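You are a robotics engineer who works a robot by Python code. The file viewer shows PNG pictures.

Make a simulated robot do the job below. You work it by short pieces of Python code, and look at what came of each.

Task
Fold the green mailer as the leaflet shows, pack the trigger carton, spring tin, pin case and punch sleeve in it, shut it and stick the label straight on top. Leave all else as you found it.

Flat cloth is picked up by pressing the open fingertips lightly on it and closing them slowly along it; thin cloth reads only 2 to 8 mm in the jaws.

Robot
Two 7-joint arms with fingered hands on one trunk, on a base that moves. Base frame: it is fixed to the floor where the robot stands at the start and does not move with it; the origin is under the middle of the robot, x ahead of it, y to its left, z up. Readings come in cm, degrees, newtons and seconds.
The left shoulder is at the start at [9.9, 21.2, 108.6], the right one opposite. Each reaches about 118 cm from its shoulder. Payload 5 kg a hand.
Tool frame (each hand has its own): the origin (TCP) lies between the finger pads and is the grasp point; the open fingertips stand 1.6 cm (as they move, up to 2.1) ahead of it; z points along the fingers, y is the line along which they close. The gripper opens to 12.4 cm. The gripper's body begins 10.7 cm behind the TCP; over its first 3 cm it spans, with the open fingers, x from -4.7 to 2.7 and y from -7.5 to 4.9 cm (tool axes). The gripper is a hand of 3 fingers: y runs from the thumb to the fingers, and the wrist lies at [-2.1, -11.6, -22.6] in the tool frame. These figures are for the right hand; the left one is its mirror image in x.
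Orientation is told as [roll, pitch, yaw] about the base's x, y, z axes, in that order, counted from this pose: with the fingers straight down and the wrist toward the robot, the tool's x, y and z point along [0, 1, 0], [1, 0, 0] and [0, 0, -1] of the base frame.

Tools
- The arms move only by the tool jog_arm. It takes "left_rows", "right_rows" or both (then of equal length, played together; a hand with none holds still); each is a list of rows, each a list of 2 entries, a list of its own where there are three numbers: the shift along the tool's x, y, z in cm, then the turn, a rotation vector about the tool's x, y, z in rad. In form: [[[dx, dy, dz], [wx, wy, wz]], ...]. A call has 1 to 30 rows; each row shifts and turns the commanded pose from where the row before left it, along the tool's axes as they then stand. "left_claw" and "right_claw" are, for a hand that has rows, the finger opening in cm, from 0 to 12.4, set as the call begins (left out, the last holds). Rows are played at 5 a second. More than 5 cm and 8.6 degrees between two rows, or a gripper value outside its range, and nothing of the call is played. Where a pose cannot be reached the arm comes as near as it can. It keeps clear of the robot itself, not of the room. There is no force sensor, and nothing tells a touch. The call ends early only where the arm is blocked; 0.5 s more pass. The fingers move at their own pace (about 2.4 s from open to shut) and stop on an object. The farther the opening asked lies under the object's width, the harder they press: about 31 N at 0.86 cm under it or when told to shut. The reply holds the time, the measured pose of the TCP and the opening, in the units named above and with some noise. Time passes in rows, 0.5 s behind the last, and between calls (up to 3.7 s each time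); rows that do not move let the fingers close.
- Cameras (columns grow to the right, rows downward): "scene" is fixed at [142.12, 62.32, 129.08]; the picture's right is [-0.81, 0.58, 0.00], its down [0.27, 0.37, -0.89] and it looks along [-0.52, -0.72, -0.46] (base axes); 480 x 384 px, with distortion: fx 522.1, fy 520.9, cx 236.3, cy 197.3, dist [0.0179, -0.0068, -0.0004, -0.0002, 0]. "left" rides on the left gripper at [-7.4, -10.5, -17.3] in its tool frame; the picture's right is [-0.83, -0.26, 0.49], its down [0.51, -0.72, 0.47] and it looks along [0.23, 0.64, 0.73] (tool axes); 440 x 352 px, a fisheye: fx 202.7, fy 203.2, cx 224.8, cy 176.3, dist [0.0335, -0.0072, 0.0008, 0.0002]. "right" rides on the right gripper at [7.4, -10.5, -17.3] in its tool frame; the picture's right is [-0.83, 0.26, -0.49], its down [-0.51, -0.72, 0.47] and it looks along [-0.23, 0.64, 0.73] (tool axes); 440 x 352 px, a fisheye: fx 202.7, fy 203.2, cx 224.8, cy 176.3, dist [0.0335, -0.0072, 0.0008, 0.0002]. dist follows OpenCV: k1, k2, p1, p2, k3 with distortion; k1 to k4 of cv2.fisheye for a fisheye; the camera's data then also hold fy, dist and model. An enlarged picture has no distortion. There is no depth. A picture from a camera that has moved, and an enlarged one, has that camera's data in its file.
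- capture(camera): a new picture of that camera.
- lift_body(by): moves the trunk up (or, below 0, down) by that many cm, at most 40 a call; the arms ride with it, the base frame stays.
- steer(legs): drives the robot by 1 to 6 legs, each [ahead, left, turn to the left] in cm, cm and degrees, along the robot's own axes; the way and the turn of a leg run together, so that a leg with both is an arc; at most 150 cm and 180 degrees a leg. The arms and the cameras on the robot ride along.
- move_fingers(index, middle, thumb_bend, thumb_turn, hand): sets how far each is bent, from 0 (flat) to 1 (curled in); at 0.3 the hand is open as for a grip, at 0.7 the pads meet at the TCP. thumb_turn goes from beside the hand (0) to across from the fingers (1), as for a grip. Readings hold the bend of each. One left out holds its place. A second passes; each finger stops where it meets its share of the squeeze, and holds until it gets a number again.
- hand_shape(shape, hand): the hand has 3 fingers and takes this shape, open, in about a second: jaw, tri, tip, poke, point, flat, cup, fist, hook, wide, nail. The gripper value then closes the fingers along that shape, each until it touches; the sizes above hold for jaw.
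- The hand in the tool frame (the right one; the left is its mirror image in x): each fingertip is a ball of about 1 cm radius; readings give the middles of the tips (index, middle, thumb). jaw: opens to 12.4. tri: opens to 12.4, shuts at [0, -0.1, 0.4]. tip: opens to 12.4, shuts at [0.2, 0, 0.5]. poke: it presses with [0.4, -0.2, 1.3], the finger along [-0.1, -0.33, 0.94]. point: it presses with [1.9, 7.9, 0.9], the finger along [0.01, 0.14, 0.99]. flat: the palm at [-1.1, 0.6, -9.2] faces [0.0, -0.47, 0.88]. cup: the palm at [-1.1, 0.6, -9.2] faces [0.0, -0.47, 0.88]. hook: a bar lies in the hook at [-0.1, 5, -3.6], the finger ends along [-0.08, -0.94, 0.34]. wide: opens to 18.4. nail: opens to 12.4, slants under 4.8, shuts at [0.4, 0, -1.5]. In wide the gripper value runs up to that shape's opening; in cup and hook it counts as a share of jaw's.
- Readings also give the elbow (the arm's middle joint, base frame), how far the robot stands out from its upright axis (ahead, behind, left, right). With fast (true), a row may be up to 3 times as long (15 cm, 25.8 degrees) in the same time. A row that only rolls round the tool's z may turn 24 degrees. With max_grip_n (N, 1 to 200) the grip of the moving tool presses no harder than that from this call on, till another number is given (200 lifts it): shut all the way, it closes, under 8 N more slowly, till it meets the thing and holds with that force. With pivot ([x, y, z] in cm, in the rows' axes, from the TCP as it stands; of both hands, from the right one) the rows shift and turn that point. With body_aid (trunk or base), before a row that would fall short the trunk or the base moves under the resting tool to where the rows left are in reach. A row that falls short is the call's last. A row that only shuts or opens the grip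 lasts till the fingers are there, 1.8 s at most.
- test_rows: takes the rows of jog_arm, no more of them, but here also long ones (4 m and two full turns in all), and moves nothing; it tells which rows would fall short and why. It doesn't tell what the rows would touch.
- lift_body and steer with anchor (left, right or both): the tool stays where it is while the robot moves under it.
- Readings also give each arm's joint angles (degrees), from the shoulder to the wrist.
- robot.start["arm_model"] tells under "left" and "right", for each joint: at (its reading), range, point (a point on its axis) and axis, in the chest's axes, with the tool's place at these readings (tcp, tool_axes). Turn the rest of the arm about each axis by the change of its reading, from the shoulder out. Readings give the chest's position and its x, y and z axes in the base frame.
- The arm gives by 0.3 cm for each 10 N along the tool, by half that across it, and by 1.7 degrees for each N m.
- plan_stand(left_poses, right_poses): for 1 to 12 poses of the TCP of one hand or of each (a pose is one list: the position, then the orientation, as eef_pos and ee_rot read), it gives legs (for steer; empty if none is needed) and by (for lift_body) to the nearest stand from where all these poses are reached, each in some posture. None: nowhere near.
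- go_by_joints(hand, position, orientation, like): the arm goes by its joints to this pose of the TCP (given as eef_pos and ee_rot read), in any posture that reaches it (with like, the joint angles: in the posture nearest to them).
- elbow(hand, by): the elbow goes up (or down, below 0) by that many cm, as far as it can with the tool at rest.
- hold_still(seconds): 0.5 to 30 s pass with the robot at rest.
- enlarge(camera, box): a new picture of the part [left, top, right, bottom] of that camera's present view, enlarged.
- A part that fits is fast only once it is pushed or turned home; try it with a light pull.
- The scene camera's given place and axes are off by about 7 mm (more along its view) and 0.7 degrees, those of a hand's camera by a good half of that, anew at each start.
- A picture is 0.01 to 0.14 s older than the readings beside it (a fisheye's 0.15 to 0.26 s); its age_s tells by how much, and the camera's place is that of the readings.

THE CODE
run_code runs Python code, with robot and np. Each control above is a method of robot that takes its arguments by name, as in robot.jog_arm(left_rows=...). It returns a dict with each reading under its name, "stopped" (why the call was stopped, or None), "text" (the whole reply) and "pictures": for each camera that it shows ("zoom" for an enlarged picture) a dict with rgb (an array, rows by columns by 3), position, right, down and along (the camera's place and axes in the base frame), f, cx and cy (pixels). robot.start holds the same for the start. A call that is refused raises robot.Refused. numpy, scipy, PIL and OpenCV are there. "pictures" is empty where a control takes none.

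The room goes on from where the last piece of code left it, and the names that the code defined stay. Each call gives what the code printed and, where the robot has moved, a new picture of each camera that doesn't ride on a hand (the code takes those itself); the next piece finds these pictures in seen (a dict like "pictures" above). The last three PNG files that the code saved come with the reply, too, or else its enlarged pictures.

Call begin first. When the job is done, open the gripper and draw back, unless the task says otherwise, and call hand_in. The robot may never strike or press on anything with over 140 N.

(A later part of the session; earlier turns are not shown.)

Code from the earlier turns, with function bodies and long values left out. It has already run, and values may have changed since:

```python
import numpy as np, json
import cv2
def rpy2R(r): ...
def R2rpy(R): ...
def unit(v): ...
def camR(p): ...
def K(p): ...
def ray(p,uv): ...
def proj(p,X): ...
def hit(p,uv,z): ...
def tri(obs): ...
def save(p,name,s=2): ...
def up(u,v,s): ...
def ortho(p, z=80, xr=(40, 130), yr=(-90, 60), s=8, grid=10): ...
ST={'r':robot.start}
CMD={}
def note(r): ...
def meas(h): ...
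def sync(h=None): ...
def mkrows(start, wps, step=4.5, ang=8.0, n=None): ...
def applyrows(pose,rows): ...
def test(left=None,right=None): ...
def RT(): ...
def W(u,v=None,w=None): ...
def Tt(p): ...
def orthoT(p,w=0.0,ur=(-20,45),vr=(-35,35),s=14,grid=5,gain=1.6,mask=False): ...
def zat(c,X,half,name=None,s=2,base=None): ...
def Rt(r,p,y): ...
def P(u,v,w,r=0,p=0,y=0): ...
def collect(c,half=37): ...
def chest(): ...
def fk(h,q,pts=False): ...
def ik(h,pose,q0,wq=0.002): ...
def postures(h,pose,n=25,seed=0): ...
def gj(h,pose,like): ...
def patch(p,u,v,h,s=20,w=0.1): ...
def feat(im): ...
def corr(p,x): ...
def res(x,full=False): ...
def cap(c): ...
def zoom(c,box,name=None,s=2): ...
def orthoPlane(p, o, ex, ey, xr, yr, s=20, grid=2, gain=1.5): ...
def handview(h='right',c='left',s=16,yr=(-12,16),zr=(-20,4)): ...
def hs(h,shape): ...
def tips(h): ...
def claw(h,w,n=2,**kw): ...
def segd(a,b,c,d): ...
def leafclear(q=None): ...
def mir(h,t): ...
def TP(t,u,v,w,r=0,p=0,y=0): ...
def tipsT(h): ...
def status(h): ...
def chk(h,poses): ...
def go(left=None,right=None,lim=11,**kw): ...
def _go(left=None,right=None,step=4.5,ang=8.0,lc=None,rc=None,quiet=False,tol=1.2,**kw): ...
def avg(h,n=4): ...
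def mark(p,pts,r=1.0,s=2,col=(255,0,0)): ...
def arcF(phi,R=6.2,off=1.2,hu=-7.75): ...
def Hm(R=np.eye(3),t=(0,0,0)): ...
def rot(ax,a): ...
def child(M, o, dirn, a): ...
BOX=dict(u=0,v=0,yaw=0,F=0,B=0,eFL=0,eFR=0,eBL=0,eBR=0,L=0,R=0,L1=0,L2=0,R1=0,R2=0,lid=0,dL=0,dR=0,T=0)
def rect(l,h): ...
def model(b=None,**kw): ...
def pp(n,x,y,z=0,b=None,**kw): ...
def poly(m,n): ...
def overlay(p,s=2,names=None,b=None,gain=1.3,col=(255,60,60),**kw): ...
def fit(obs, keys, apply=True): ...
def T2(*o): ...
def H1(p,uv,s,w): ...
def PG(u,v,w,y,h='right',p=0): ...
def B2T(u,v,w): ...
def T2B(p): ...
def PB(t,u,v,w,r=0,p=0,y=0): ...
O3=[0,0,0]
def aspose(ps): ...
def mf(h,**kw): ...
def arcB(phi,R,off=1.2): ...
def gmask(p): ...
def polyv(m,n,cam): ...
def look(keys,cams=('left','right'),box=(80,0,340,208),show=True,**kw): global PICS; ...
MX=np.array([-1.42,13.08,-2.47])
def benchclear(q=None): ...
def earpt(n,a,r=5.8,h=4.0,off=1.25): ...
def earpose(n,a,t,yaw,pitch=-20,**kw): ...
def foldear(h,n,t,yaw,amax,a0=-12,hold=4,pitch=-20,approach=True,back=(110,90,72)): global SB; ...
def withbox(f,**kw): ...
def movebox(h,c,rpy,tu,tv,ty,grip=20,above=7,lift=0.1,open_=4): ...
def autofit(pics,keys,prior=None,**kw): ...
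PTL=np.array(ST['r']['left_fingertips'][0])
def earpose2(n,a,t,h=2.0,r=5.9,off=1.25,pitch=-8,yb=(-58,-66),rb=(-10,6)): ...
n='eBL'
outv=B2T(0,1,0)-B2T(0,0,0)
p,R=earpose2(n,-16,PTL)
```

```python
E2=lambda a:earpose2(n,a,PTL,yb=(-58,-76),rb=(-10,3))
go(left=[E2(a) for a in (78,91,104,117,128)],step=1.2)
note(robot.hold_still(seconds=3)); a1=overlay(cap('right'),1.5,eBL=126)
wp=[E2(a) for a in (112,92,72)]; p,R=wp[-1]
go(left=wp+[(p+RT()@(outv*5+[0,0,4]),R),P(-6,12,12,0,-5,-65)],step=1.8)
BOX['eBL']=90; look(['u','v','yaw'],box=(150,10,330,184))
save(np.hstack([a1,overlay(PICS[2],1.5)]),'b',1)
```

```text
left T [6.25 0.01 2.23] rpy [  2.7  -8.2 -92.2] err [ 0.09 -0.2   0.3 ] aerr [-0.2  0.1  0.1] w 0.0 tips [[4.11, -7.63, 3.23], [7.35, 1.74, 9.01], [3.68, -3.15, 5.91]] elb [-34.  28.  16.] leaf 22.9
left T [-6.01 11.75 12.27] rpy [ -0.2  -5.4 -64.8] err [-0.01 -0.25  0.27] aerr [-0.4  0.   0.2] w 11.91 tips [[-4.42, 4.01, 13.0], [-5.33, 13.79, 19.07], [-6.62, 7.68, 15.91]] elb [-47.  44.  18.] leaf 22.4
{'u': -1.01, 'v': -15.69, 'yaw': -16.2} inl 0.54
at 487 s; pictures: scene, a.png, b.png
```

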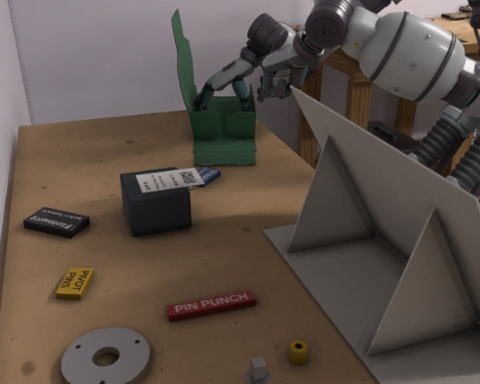

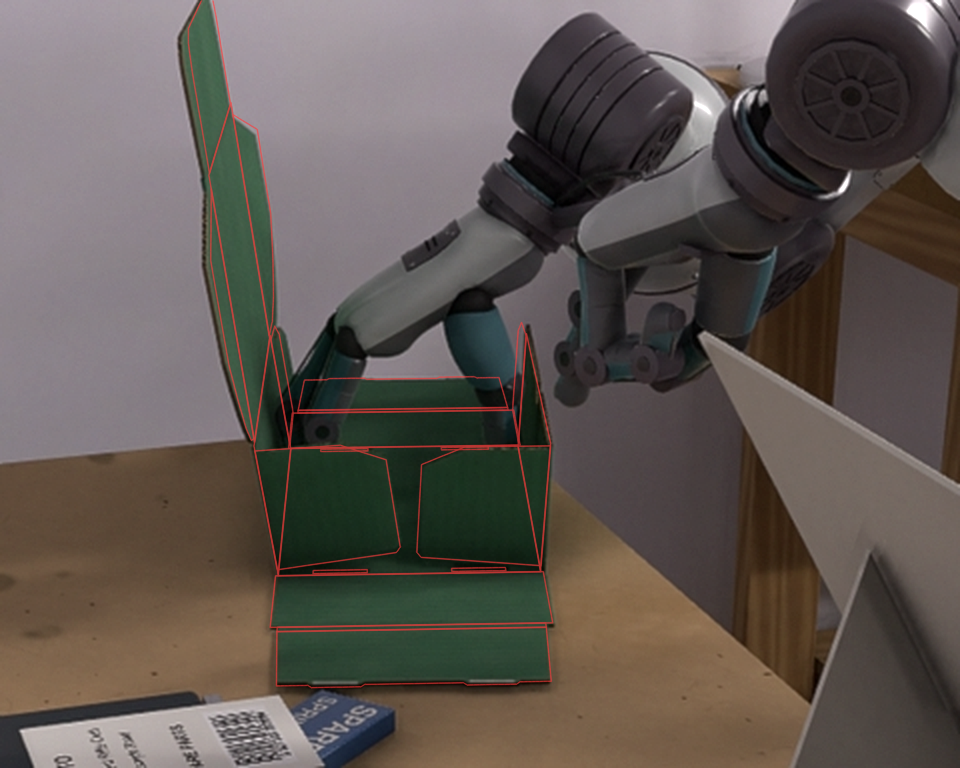

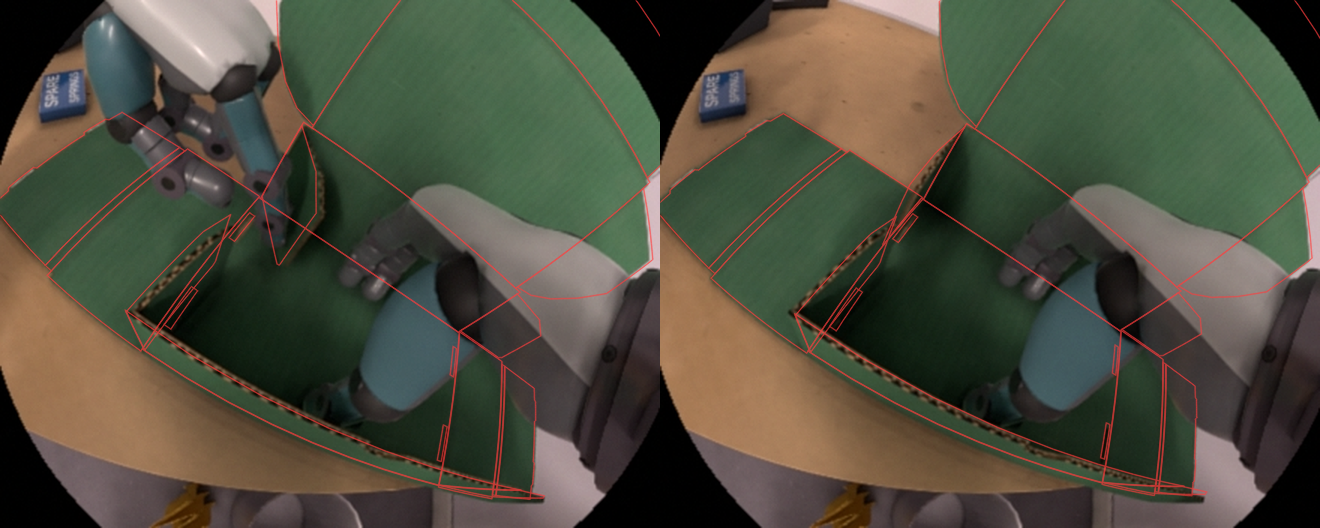

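```python
BOX.update(eBL=91,eFL=95)
go(right=PB(O3,-0.5,1,3,0,0,3),step=1,tol=2)
go(right=[PB(O3,-1,1,12,0,0,3),PB(O3,-2,-12,14,0,0,40),PB(O3,0,-30,12,0,-5,70)],step=3)
hs('right','point'); hs('left','jaw'); claw('left',9,3); tips('right'); PTR=np.array(ST['r']['right_fingertips'][0])
go(left=[PB(O3,-3,8,14,0,0,-25),PB(O3,-1,-1,12,0,0,-3),PB(O3,-0.9,-1,3,0,0,-3)],step=3)
go(left=PB(O3,-0.6,-1,2.2,0,0,-3),step=0.5)
go(left=PB(O3,-0.6,-1,1.0,0,0,-3),step=0.4,tol=2); tips('left')
BOX['B']=84; look(['u','v','yaw','B','F'],box=(150,10,330,184),prior={'F':4,'B':3},sc0=3)
E2=lambda a:earpose2('eBR',a,PTR,yb=(-78,-78),rb=(-12,3))
chk('right',[E2(a) for a in (-14,30,80,130)]+[earpose2('eFR',a,PTR) for a in (130,80,30,-12)])
```

```text
right T [ -1.12 -14.53   3.07] rpy [  0.    0.  -13.2] err [0.09 0.06 0.07] aerr [ 0.  0. -0.] w 8.81 tips [[4.38, -15.04, 2.61], [3.85, -17.34, 2.73], [-6.59, -13.38, 2.72]] elb [-37. -47.   8.] 
right T [ -9.35 -44.56  12.17] rpy [ 0.  -5.1 53.7] err [ 0.02 -0.06  0.17] aerr [ 0.1 -0.1 -0.1] w 8.82 tips [[-6.71, -39.67, 12.2], [-4.81, -41.07, 12.32], [-12.52, -49.09, 11.33]] elb [-54. -73.  19.] 
right point 0.0 [0.28, 1.0, 1.0, 0.87] [[1.8, 7.84, -0.04], [-1.45, -0.87, -6.89], [2.31, 3.66, -3.24]]
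left T [ -2.05 -16.6    3.29] rpy [ -0.2   0.1 -19.1] err [ 0.1  -0.21  0.29] aerr [-0.2  0.2  0.1] w 9.0 tips [[2.79, -19.1, 2.76], [3.63, -17.02, 2.75], [-7.38, -14.75, 2.88]] elb [-36.  24.  11.] leaf 32.9
left T [ -1.79 -16.77   2.57] rpy [ -0.2   0.  -19.1] err [ 0.08 -0.29  0.37] aerr [-0.2  0.1  0.1] w 9.0 tips [[3.06, -19.27, 2.05], [3.9, -17.19, 2.03], [-7.12, -14.91, 2.15]] elb [-36.  24.  11.] leaf 32.9
left T [ -1.74 -16.67   1.74] rpy [ -0.1  -0.4 -19.1] err [ 0.13 -0.19  0.74] aerr [-0.2 -0.3  0.1] w 8.97 tips [[3.11, -19.17, 1.26], [3.96, -17.08, 1.34], [-7.06, -14.81, 1.28]] elb [-36.  24.  10.] leaf 33.2
left jaw 8.97 [0.41, 0.41, 0.41, 0.99] [[-0.77, 5.4, 0.52], [1.48, 5.52, 0.44], [0.01, -5.64, 0.42]]
{'u': -1.4, 'v': -15.5, 'yaw': -17.2, 'B': 81.2, 'F': 90.4} inl 0.48
right e 0.0 [ 68.  40. -24.  75.  88. -81. -48.] margin 34.0 elb [-43. -63.  14.] 
right e 0.0 [ 61.  44. -22.  87.  88. -78. -44.] margin 37.0 elb [-48. -65.  13.] 
right e 0.0 [ 57.  44. -22.  98.  81. -72. -37.] margin 43.0 elb [-50. -66.  12.] 
right e 0.0 [ 58.  41. -25. 102.  72. -69. -34.] margin 42.0 elb [-49. -64.  10.] 
right e 0.0 [ 58.  41. -25. 100.  81. -75. -38.] margin 40.0 elb [-49. -63.  10.] 
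right e 0.0 [ 46.  46. -18. 112.  70. -67. -27.] margin 32.0 elb [-56. -67.  10.] 
right e 0.0 [ 32.  46.  -8. 127.  50. -66. -11.] margin 17.0 elb [-64. -68.   8.] 
right e 0.0 [ 26.  46.  -7. 133.  48. -66.  -8.] margin 11.0 elb [-67. -68.   8.]
at 502 s; pictures: scene, a.png, b.png
```

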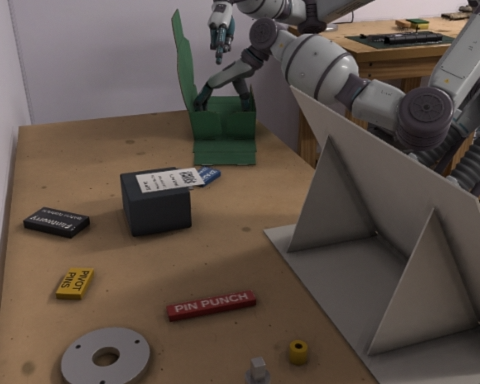

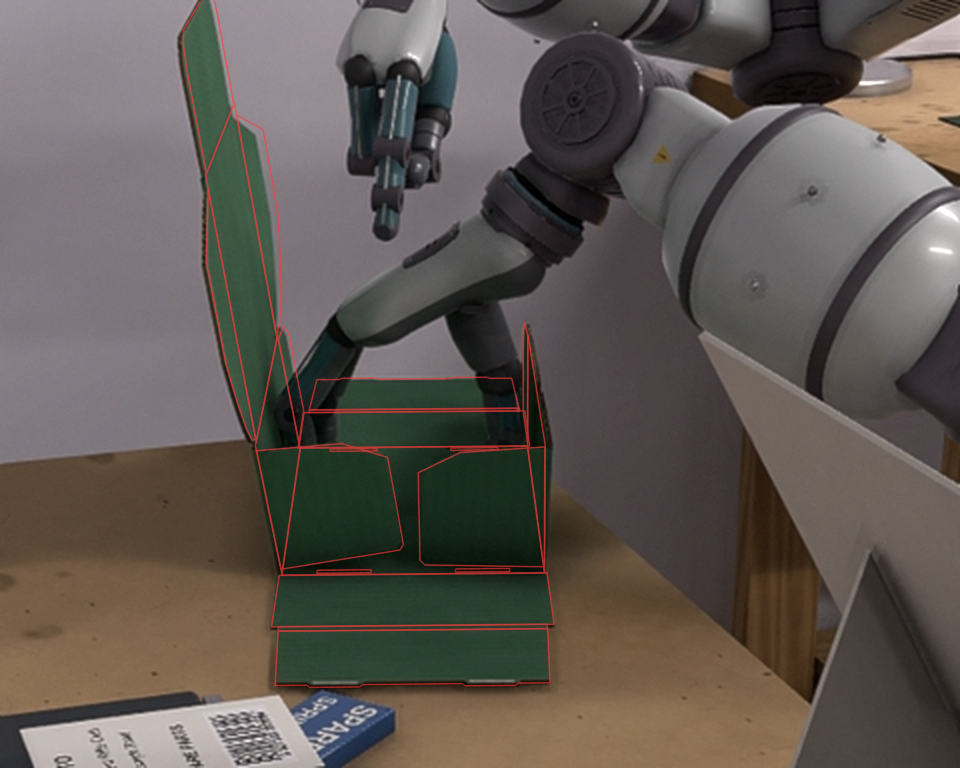

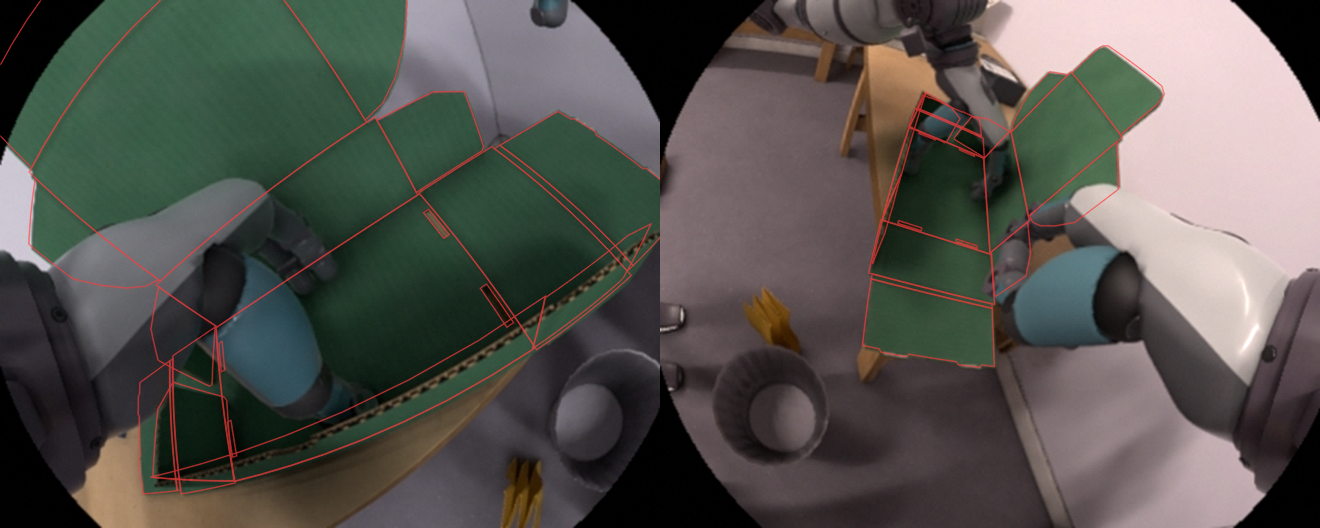

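```python
BOX.update(u=-1.15,v=-15.55,yaw=-16.6,F=87,B=81.5)
def benchd(e): return float(np.linalg.norm([max(0,e[0]+60.3),max(0,e[1]+47),max(0,e[2]-10)]))
def benchclear(q=None):
    p,R,pp_=fk('right',ST['r']['right_joint angles'] if q is None else q,True); s,e,w=Tt(pp_[1]),Tt(pp_[3]),Tt(pp_[5])
    return round(min(benchd(s+t*(e-s)) for t in np.linspace(0.3,1,8)),1)
_goL=go
def go(left=None,right=None,blim=11,**kw):
    if right is not None:
        w=[right] if isinstance(right,tuple) else right
        q=np.array(ST['r']['right_joint angles']); prev=CMD['right']; mn=99; um=99
        for p1,R1 in w[::max(1,len(w)//5)]+[w[-1]]:
            R1=prev[1] if R1 is None else R1
            q,e=ik('right',(p1,R1),q); mn=min(mn,benchclear(q)); um=min(um,Tt(fk('right',q,True)[2][3])[0]); prev=(p1,R1)
        if mn<blim or um<-68: raise Exception('bench clearance %.1f, elbow u %.0f'%(mn,um))
    return _goL(left=left,right=right,**kw)
keep=CMD['left']
r=note(robot.lift_body(by=9,anchor='left')); sync('right'); status('left'); status('right')
r=note(robot.elbow(hand='right',by=8)); sync('right'); status('right'); print(r['right_joint angles'],benchclear())
chk('right',[E2(a) for a in (-14,30,80,130)]+[earpose2('eFR',a,PTR) for a in (130,80,30,-12)])
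```

```text
left T [ -1.78 -16.65   1.77] rpy [ -0.1  -0.7 -19.1] err [ 0.09 -0.17  0.77] aerr [-0.3 -0.6  0.1] w 9.03 tips [[3.08, -19.15, 1.32], [3.93, -17.08, 1.35], [-7.1, -14.8, 1.28]] elb [-40.  23.  19.] leaf 39.3
right T [ -9.56 -44.5   20.97] rpy [ 0.  -5.  53.6] err [0. 0. 0.] aerr [0. 0. 0.] w 0.0 tips [[-6.37, -37.15, 21.69], [-9.26, -46.55, 27.76], [-9.42, -40.43, 24.52]] elb [-55. -72.  28.] 
right T [ -9.34 -44.44  21.13] rpy [-0.1 -5.1 53.6] err [0. 0. 0.] aerr [0. 0. 0.] w 0.0 tips [[-6.15, -37.09, 21.86], [-9.06, -46.49, 27.92], [-9.21, -40.37, 24.68]] elb [-55. -76.  37.] 
[61.2, 65.3, -39.4, 105.1, 91.1, -60.7, -26.4] 26.9
right e 0.0 [ 65.  39. -42.  60.  99. -70. -60.] margin 45.0 elb [-43. -62.  26.] 
right e 0.0 [ 59.  45. -41.  73.  98. -65. -55.] margin 50.0 elb [-48. -65.  25.] 
right e 0.0 [ 55.  48. -42.  87.  90. -57. -47.] margin 57.0 elb [-50. -67.  25.] 
right e 0.0 [ 55.  45. -44.  90.  80. -53. -41.] margin 54.0 elb [-49. -65.  24.] 
right e 0.0 [ 55.  44. -44.  88.  90. -61. -48.] margin 54.0 elb [-49. -65.  23.] 
right e 0.0 [ 46.  53. -40. 101.  77. -48. -32.] margin 43.0 elb [-56. -70.  25.] 
right e 0.0 [ 28.  55. -28. 116.  48. -47.  -7.] margin 28.0 elb [-64. -71.  23.] 
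right e 0.0 [ 23.  55. -26. 122.  44. -47.  -3.] margin 22.0 elb [-67. -72.  23.]
at 505 s; pictures: scene
```

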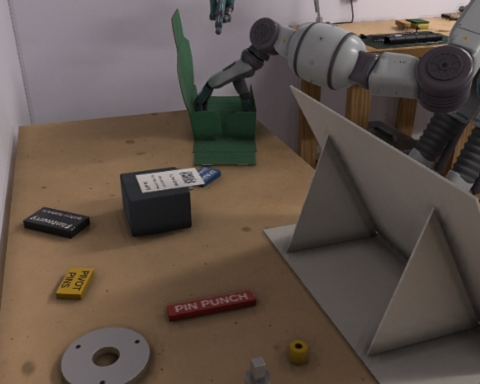

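```python
n='eBR'; outv=B2T(0,-1,0)-B2T(0,0,0); p,R=E2(-16)
go(right=[(p+RT()@(outv*5+[0,0,8]),R),(p+RT()@(outv*4.5+[0,0,2]),R),(p+RT()@(outv*1.5),R),(p,R)],step=2.5)
go(right=[E2(a) for a in (0,13,26,39,52,65)],step=1.2)
BOX['eBR']=62; look(None,box=(150,10,330,184)); print(benchclear())
```

```text
right T [  1.91 -42.44   0.41] rpy [12.1 -7.9 61.4] err [-0.29  0.2   0.01] aerr [-0.   0.1 -0. ] w 0.0 tips [[4.07, -34.84, 1.9], [3.59, -45.35, 6.66], [2.02, -38.95, 4.53]] elb [-43. -62.  27.] 
right T [ -4.9  -38.84   1.6 ] rpy [ 5.1 -8.  61.3] err [-0.36  0.05  0.02] aerr [-0.  -0.  -0.1] w 0.0 tips [[-2.89, -31.28, 2.87], [-3.96, -41.41, 8.15], [-5.16, -35.12, 5.51]] elb [-50. -68.  26.] 
19.2
at 512 s; pictures: scene, a.png, b.png
```

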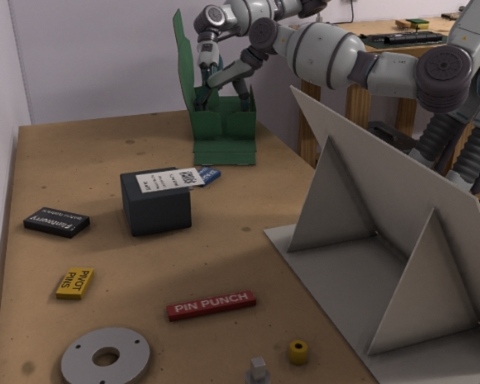

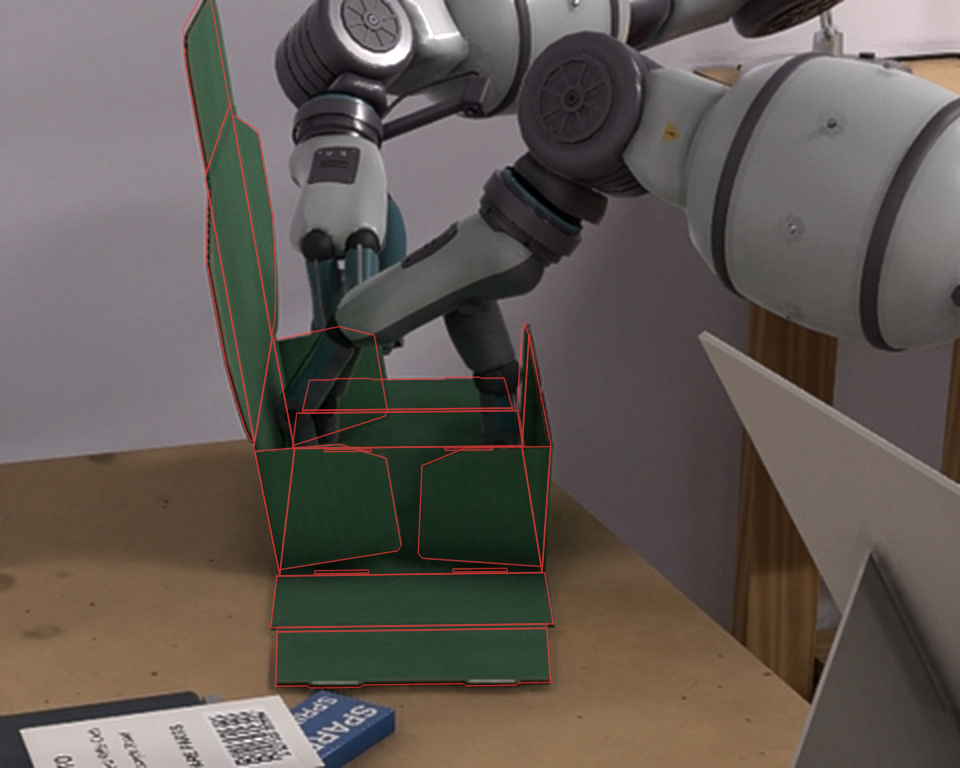

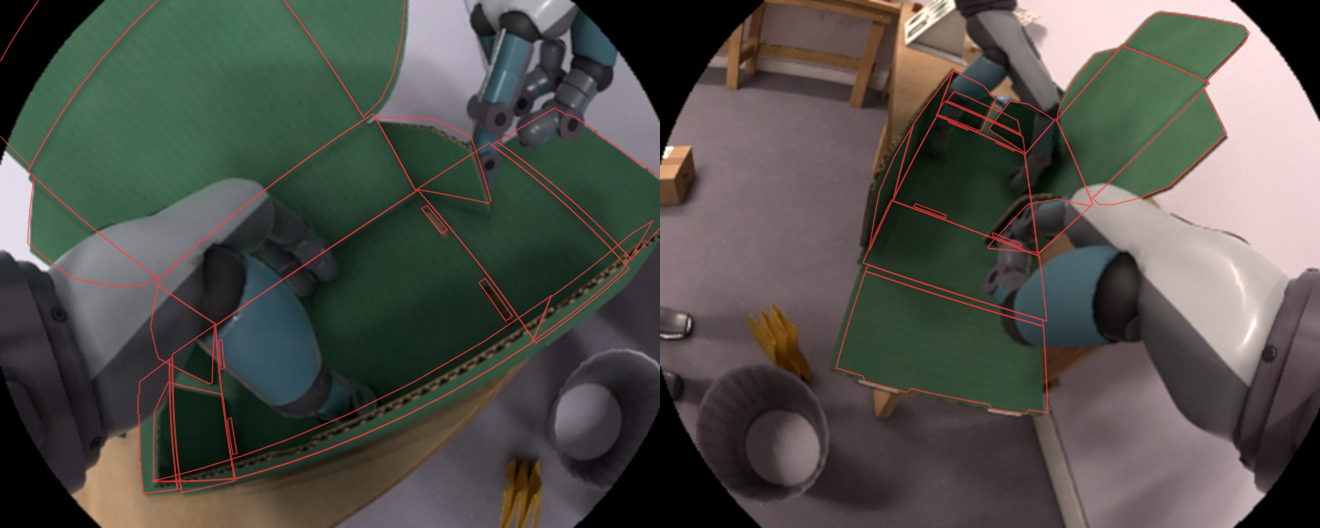

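```python
BOX.update(u=-1.35,v=-15.55,yaw=-17.1)
go(right=[E2(a) for a in (78,91,104,117,127)],step=1.2)
note(robot.hold_still(seconds=3)); a1=overlay(cap('left'),1.5,eBR=126)
wp=[E2(a) for a in (112,92,72)]; p,R=wp[-1]
go(right=wp+[(p+RT()@(outv*6+[0,0,6]),R)],step=1.8)
BOX['eBR']=90; a2=overlay(cap('left'),1.5)
go(left=PB(O3,-0.8,-1,3,0,0,-3),step=1,tol=2)
go(left=[PB(O3,-1,-1,12,0,0,-3),PB(O3,-2,2,12,0,0,-60),PB(O3,-2.8,2.3,11,0,0,-90),PB(O3,-3.2,2.3,3,0,0,-90)],step=3)
go(left=PB(O3,-3.7,2.3,1.0,2,0,-90),step=0.5,tol=2)
go(left=PB(O3,-3.7,2.3,0.95,17,0,-90),ang=3,tol=2); tips('left')
BOX.update(F=82,B=85); look(['u','v','yaw','B','F'],box=(150,10,330,184),prior={'F':4,'B':3},sc0=3)
save(np.hstack([a1,a2]),'c',1)
```

```text
right T [ -4.01 -32.92   1.89] rpy [-2.7 -8.1 61.3] err [-0.27 -0.11 -0.03] aerr [ 0.1 -0.1  0.4] w 0.0 tips [[-1.91, -25.29, 2.91], [-3.91, -35.08, 8.65], [-4.64, -28.95, 5.5]] elb [-49. -66.  25.] 
right T [ -7.06 -43.85   7.48] rpy [ 4.6 -8.1 60.9] err [-0.2   0.07 -0.19] aerr [0.3 0.3 0. ] w 11.89 tips [[-4.95, -36.25, 8.68], [-6.2, -46.41, 14.04], [-7.31, -40.11, 11.38]] elb [-53. -72.  30.] 
left T [ -2.42 -16.41   3.33] rpy [  0.   -0.2 -20. ] err [-0.01 -0.14  0.33] aerr [-0.1 -0.2  0.1] w 9.23 tips [[2.39, -18.98, 2.83], [3.17, -16.83, 2.84], [-7.67, -14.48, 2.83]] elb [-40.  24.  20.] leaf 39.0
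left T [ -3.6  -12.62   3.31] rpy [   0.1   -0.3 -106.8] err [ 0.13 -0.21  0.31] aerr [-0.3 -0.   0.3] w 9.24 tips [[-5.9, -17.57, 2.82], [-3.71, -18.22, 2.83], [-1.96, -7.27, 2.8]] elb [-35.  23.  26.] leaf 35.0
left T [ -4.08 -12.64   1.86] rpy [   2.    -0.4 -106.7] err [ 0.13 -0.37  0.86] aerr [-0.4  0.1  0.4] w 9.02 tips [[-6.35, -17.6, 1.35], [-4.16, -18.24, 1.44], [-2.27, -7.21, 1.37]] elb [-35.  24.  25.] leaf 34.6
left T [ -4.24 -12.43   1.94] rpy [  16.6   -1.  -107.2] err [-0.03 -0.16  0.99] aerr [-0.8  0.7 -0.1] w 9.01 tips [[-6.56, -17.47, 1.29], [-4.3, -18.05, 1.98], [-2.58, -7.1, 1.37]] elb [-39.  29.  22.] leaf 34.2
left jaw 9.01 [0.41, 0.41, 0.41, 0.99] [[-0.91, 5.49, 0.51], [1.52, 5.39, 0.51], [-0.13, -5.59, 0.45]]
{'u': -1.32, 'v': -15.41, 'yaw': -16.7, 'B': 81.8, 'F': 127.4} inl 0.46
diverged ['F']
{'u': -1.19, 'v': -15.49, 'yaw': -16.5, 'B': 82.1} inl 0.46
at 528 s; pictures: scene, a.png, b.png, c.png
```

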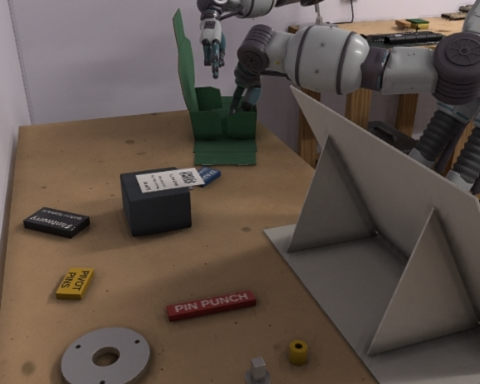

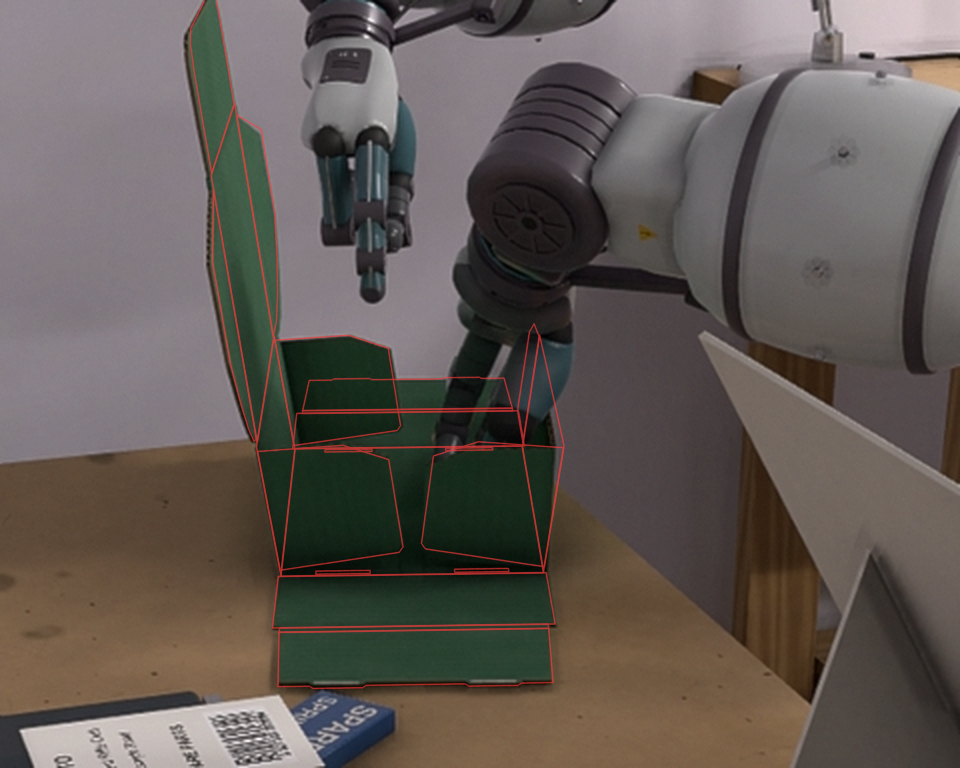

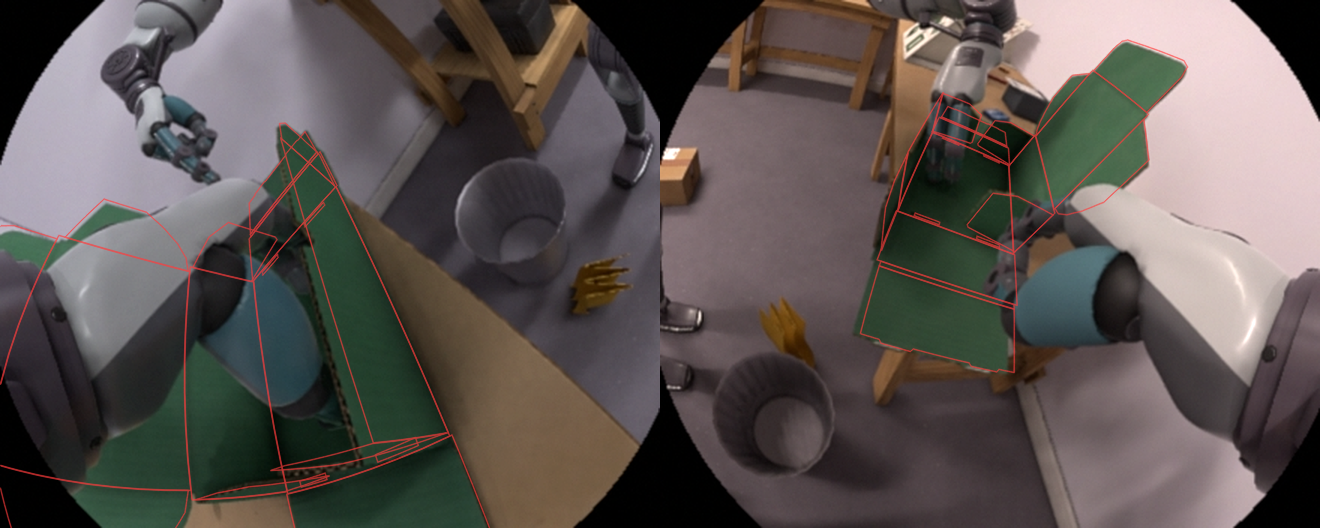

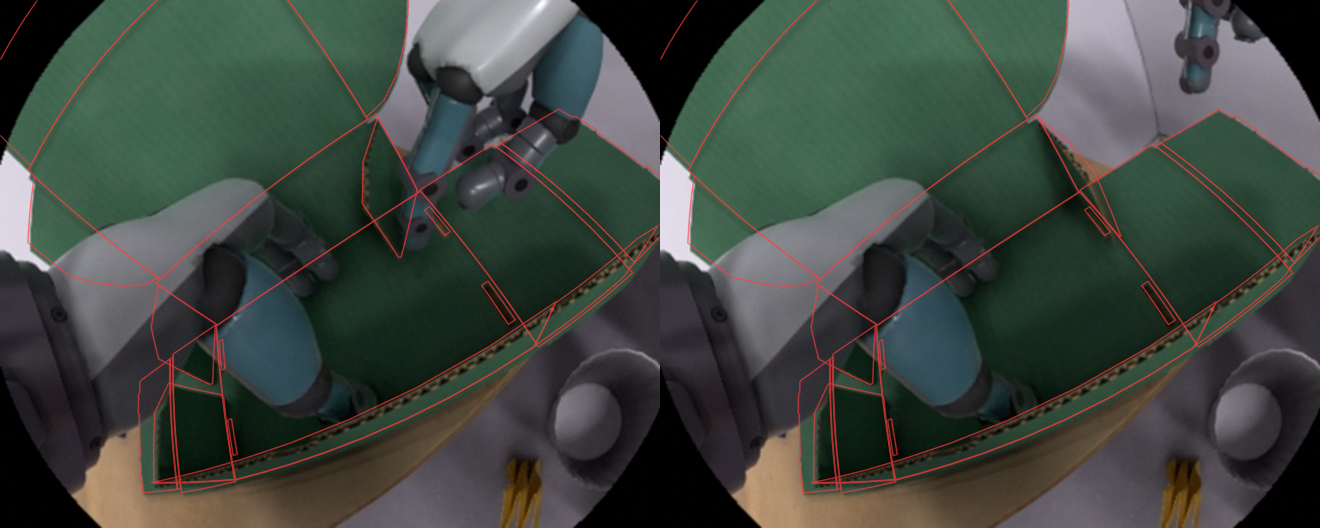

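```python
BOX.update(u=-1.35,v=-15.5,yaw=-17.0,F=85,B=82,eBR=93)
n='eFR'
def E2(a):
    X=earpt('eFR',a,r=5.9,h=2.0,off=1.25); X[2]=max(X[2],2.0)
    return TP(PTR,*X,np.interp(a,[30,130],[-12,6]),-8,np.interp(a,[30,130],[74,80])+BOX['yaw'])
p,R=E2(-14)
go(right=[PB(PTR,-2,-24,8,0,-8,76),(p+RT()@(outv*5+[0,0,3]),R),(p+RT()@(outv*1.5),R),(p,R)],step=2.5)
go(right=[E2(a) for a in (0,13,26,39,52,65)],step=1.2)
BOX['eFR']=62; look(None,box=(150,10,330,184)); print(benchclear())
```

```text
right T [-19.42 -36.42   1.29] rpy [-11.9  -7.8  57.1] err [-0.18 -0.05  0.05] aerr [-0.1  0.2  0.1] w 11.89 tips [[-16.73, -28.94, 1.92], [-20.41, -37.95, 8.15], [-20.11, -32.1, 4.46]] elb [-63. -75.  30.] 
right T [-11.58 -36.83   1.59] rpy [-5.6 -8.3 59.4] err [-0.28  0.09 -0.05] aerr [ 0.3 -0.1  0.3] w 0.0 tips [[-9.27, -29.24, 2.5], [-11.87, -38.83, 8.39], [-12.21, -32.75, 5.09]] elb [-57. -72.  28.] 
18.2
at 534 s; pictures: scene, a.png, b.png
```

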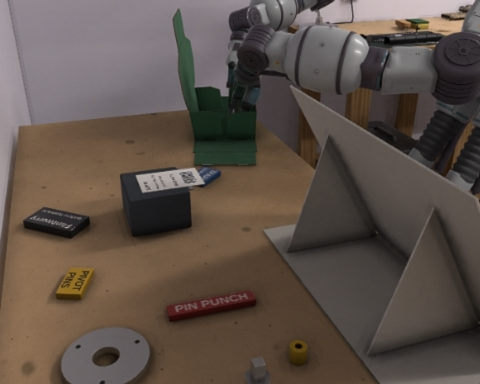

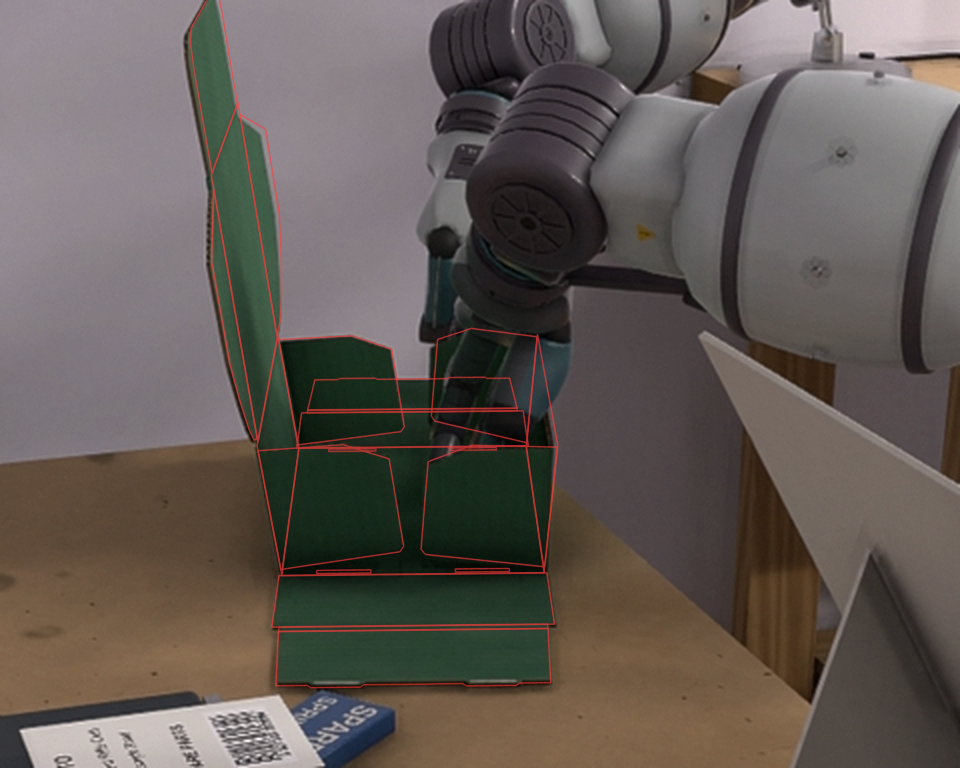

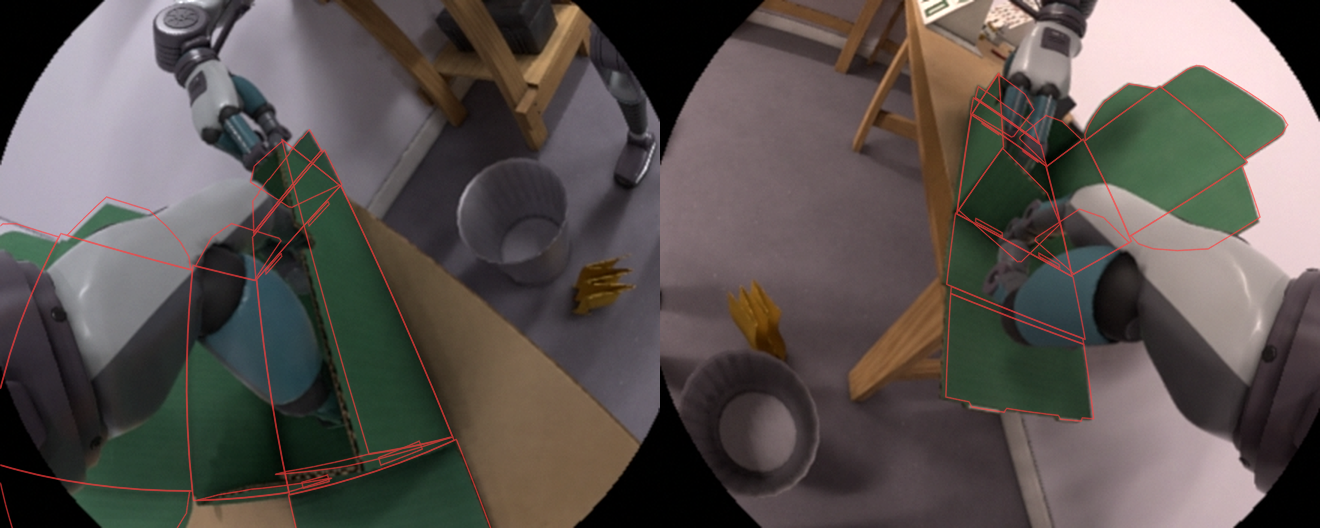

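```python
go(right=[E2(a) for a in (78,91,104,116,126)],step=1.2)
note(robot.hold_still(seconds=3))
wp=[E2(a) for a in (112,92,72)]; p,R=wp[-1]
go(right=wp+[(p+RT()@(outv*6+[0,0,6]),R)],step=1.8)
BOX['eFR']=91
go(left=PB(O3,-3.7,2.3,1.2,3,0,-90),ang=4,tol=2)
go(left=[PB(O3,-3,2.3,4,0,0,-90),PB(O3,-2.5,2.3,13,0,0,-85),PB(O3,-2,0,14,0,10,-40)],step=2.5)
look(['u','v','yaw','B'],box=(150,10,330,184),prior={'F':4,'B':3},sc0=3)
```

```text
right T [ -8.48 -31.19   1.33] rpy [ 5.4 -7.8 62.8] err [-0.12  0.2  -0.03] aerr [-0.1  0.2  0. ] w 0.0 tips [[-6.71, -23.49, 2.62], [-7.43, -33.73, 7.87], [-8.81, -27.47, 5.24]] elb [-50. -67.  25.] 
right T [-12.54 -42.19   7.74] rpy [-4.4 -7.7 59.7] err [-0.16  0.02  0.1 ] aerr [-0.2  0.2  0.2] w 11.9 tips [[-10.27, -34.62, 8.75], [-12.66, -44.21, 14.54], [-13.12, -38.13, 11.26]] elb [-58. -76.  33.] 
left T [ -4.14 -12.67   1.79] rpy [   3.1   -0.7 -106.4] err [ 0.07 -0.45  0.59] aerr [-0.7  0.1  0.6] w 8.74 tips [[-6.55, -17.46, 1.32], [-4.18, -18.28, 1.43], [-2.54, -7.25, 1.42]] elb [-36.  25.  25.] leaf 34.6
left T [ -3.01 -15.17  14.29] rpy [  0.    9.8 -56.5] err [ 0.26 -0.26  0.29] aerr [-0.2 -0.1  0.5] w 9.05 tips [[-0.8, -19.98, 12.91], [1.14, -18.69, 12.87], [-6.12, -10.48, 14.87]] elb [-33.  26.  30.] leaf 37.0
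{'u': -1.12, 'v': -15.09, 'yaw': -16.3, 'B': 82.1} inl 0.51
at 546 s; pictures: scene, a.png, b.png
```

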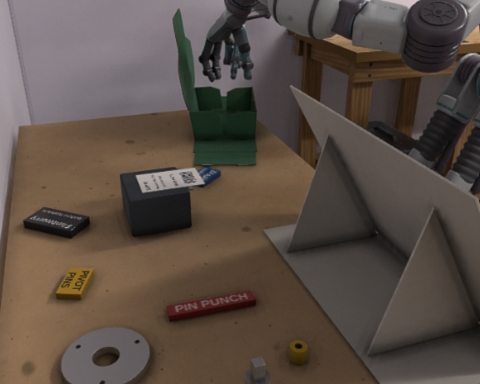

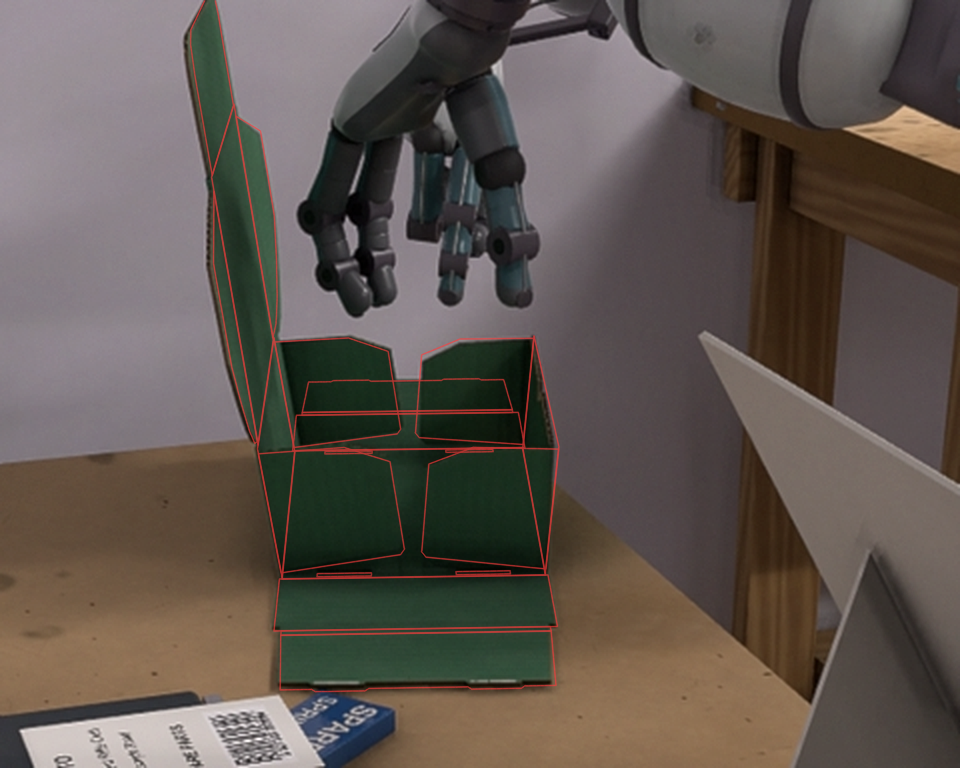

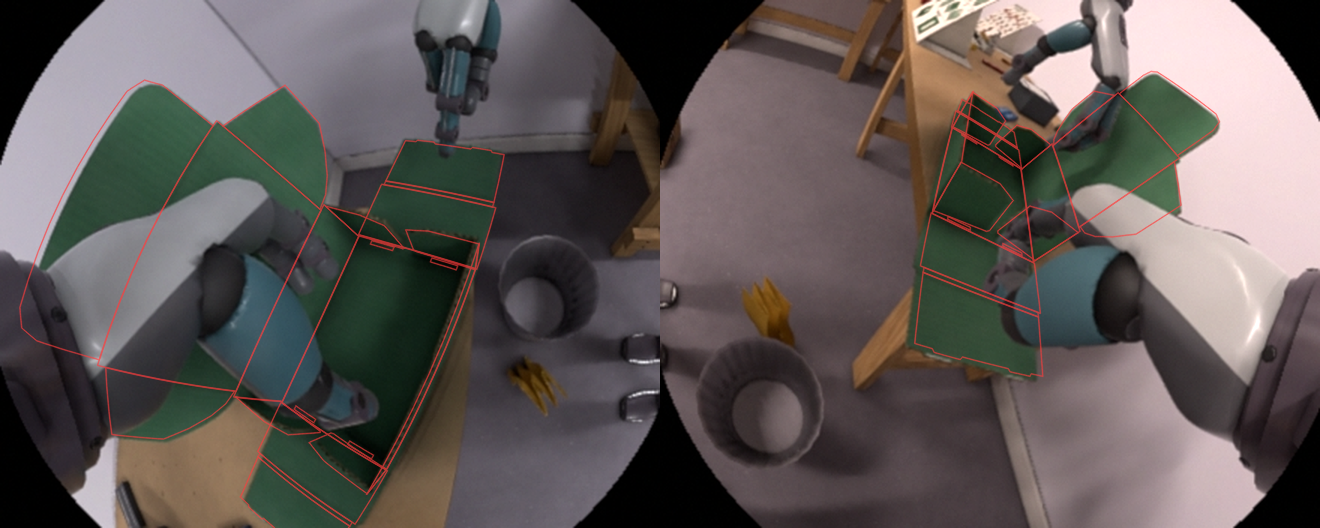

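```python
b=PICS[1]
z1=zat('left',W(B2T(0,-13,3)),48,base=b); z2=zat('left',W(B2T(-3,11,3)),55,base=b)
z3=zat('right',W(B2T(-4,-28,0)),25,base=PICS[2]); z4=zat('scene',W(B2T(4,28,0)),18)
save(np.hstack([overlay(z1,1.6,gain=2),overlay(z2,1.6,gain=2)]),'a',1)
save(np.hstack([cv2.resize(np.clip(z3['rgb']*1.6,0,255).astype(np.uint8),(600,600)),cv2.resize(np.clip(z4['rgb']*1.8,0,255).astype(np.uint8),(750,600))]),'b',1)
```

```text
at 546 s; pictures: a.png, b.png
```

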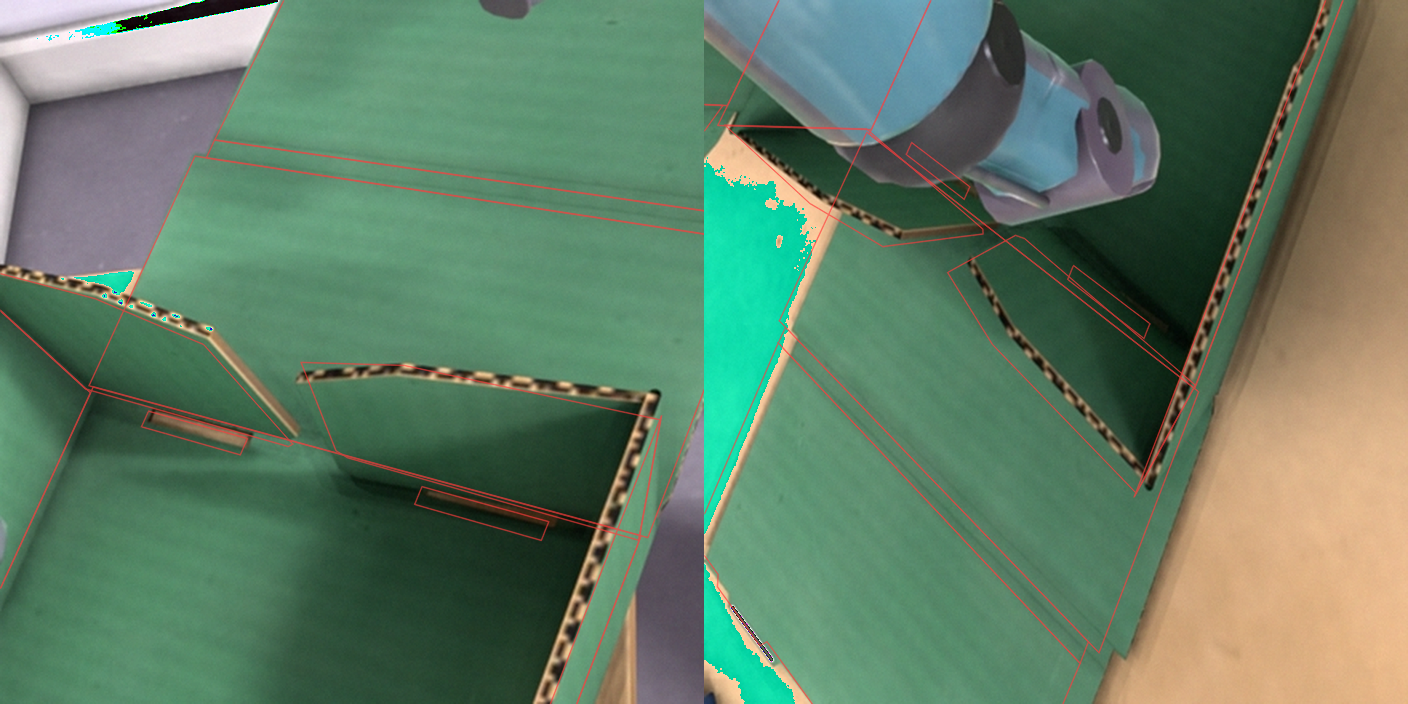

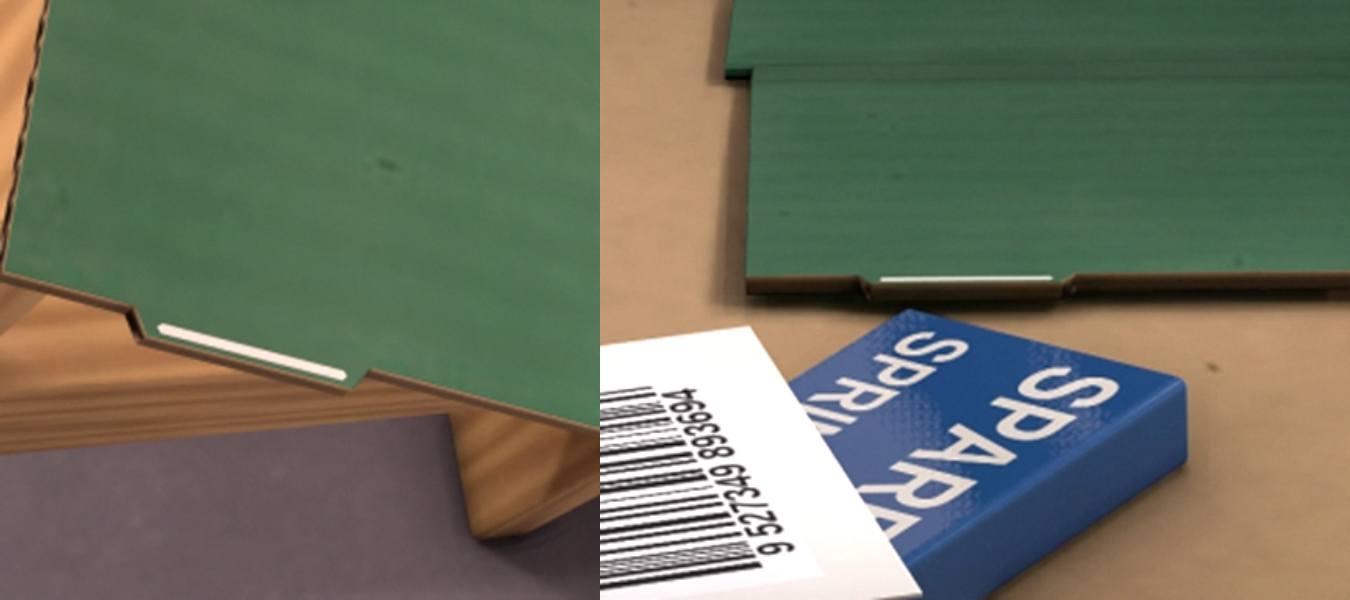

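```python
BOX.update(u=-1.3,v=-15.35,yaw=-16.7,F=85,B=82,eBR=92,eFR=96,eBL=91,eFL=97)
_ov=overlay
def overlay(p,s=2,gain=1.3,**kw): return _ov(p,s,gain=float(gain),**kw)
claw('left',8,2)
go(left=[PB(O3,-1,5.5,13,0,0,-5),PB(O3,-0.8,5.5,3,0,0,-2)],right=[PB(PTR,-1,-31,10,0,-10,85),PB(PTR,0,-35,6,0,-15,88)],step=3)
go(left=PB(O3,-0.8,5.5,0.95,0,0,-2),step=0.5,tol=2); tips('left')
hs('right','flat'); note(robot.hold_still(seconds=0.7)); tips('right')
def arcS(sg,phi,R=12.3,off=1.2):
    a=np.radians(phi); return sg*(12+R*np.cos(a)+off*np.sin(a)), 0.1+R*np.sin(a)-off*np.cos(a)
go(right=[PB(MX,1.5,-32,4,0,-22,88),PB(MX,1.5,-32,-2.6,0,-22,88),PB(MX,1.5,-24.3,-2.6,0,-22,88)],step=2.5)
wp=[]
for phi in range(0,61,10):
    v,w=arcS(-1,phi); wp.append(PB(MX,1.5,v,w,0,-22,88))
go(right=wp,step=1.2); print(benchclear())
BOX.update(R=52,R1=8,R2=8); look(['R','R1','R2'],box=(150,10,330,184),sc0=4)
```

```text
left T [ -0.47 -10.12   3.57] rpy [ -0.4  -0.2 -18.7] err [ 0.02 -0.26  0.57] aerr [-0.4 -0.1 -0. ] w 7.85 tips [[3.89, -12.48, 3.12], [4.69, -10.25, 3.08], [-5.27, -8.55, 3.29]] elb [-39.  29.  22.] leaf 36.8
right T [-12.13 -56.72   3.92] rpy [  0.3 -14.9  71. ] err [-0.05 -0.11 -0.01] aerr [-0.   0.3 -0.2] w 11.9 tips [[-11.46, -49.06, 6.03], [-11.57, -59.67, 10.35], [-13.42, -53.42, 8.0]] elb [-59. -75.  31.] 
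left T [ -0.46 -10.14   1.84] rpy [ -0.4  -0.2 -18.7] err [ 0.03 -0.29  0.89] aerr [-0.4 -0.1 -0. ] w 7.84 tips [[3.9, -12.51, 1.39], [4.7, -10.31, 1.53], [-5.26, -8.58, 1.56]] elb [-40.  29.  22.] leaf 36.8
left jaw 7.84 [0.44, 0.45, 0.45, 0.99] [[-0.84, 4.89, 0.47], [1.5, 4.94, 0.32], [-0.06, -5.05, 0.26]]
right flat 0.0 [0.0, 0.0, 0.32, 0.0] [[1.66, 11.96, -3.04], [-1.5, 13.11, -2.33], [5.07, 6.9, -5.81]]
right T [-12.08 -49.31  -9.88] rpy [  0.2 -21.8  71.2] err [-0.3  -0.1  -0.09] aerr [-0.1  0.2 -0. ] w 0.0 tips [[-10.42, -39.34, -2.61], [-7.01, -39.1, -2.85], [-15.49, -43.67, -1.91]] elb [-58. -69.  23.] 
right T [-10.59 -44.25   2.97] rpy [  0.2 -22.1  71.2] err [-0.28  0.06  0.01] aerr [ 0.2  0.1 -0. ] w 0.0 tips [[-8.95, -34.32, 10.29], [-5.56, -34.17, 10.37], [-14.02, -38.65, 10.97]] elb [-57. -72.  27.] 
17.3
{'R': 53.6, 'R1': 10.1, 'R2': 12.4} inl 0.55
at 558 s; pictures: scene, a.png, b.png
```

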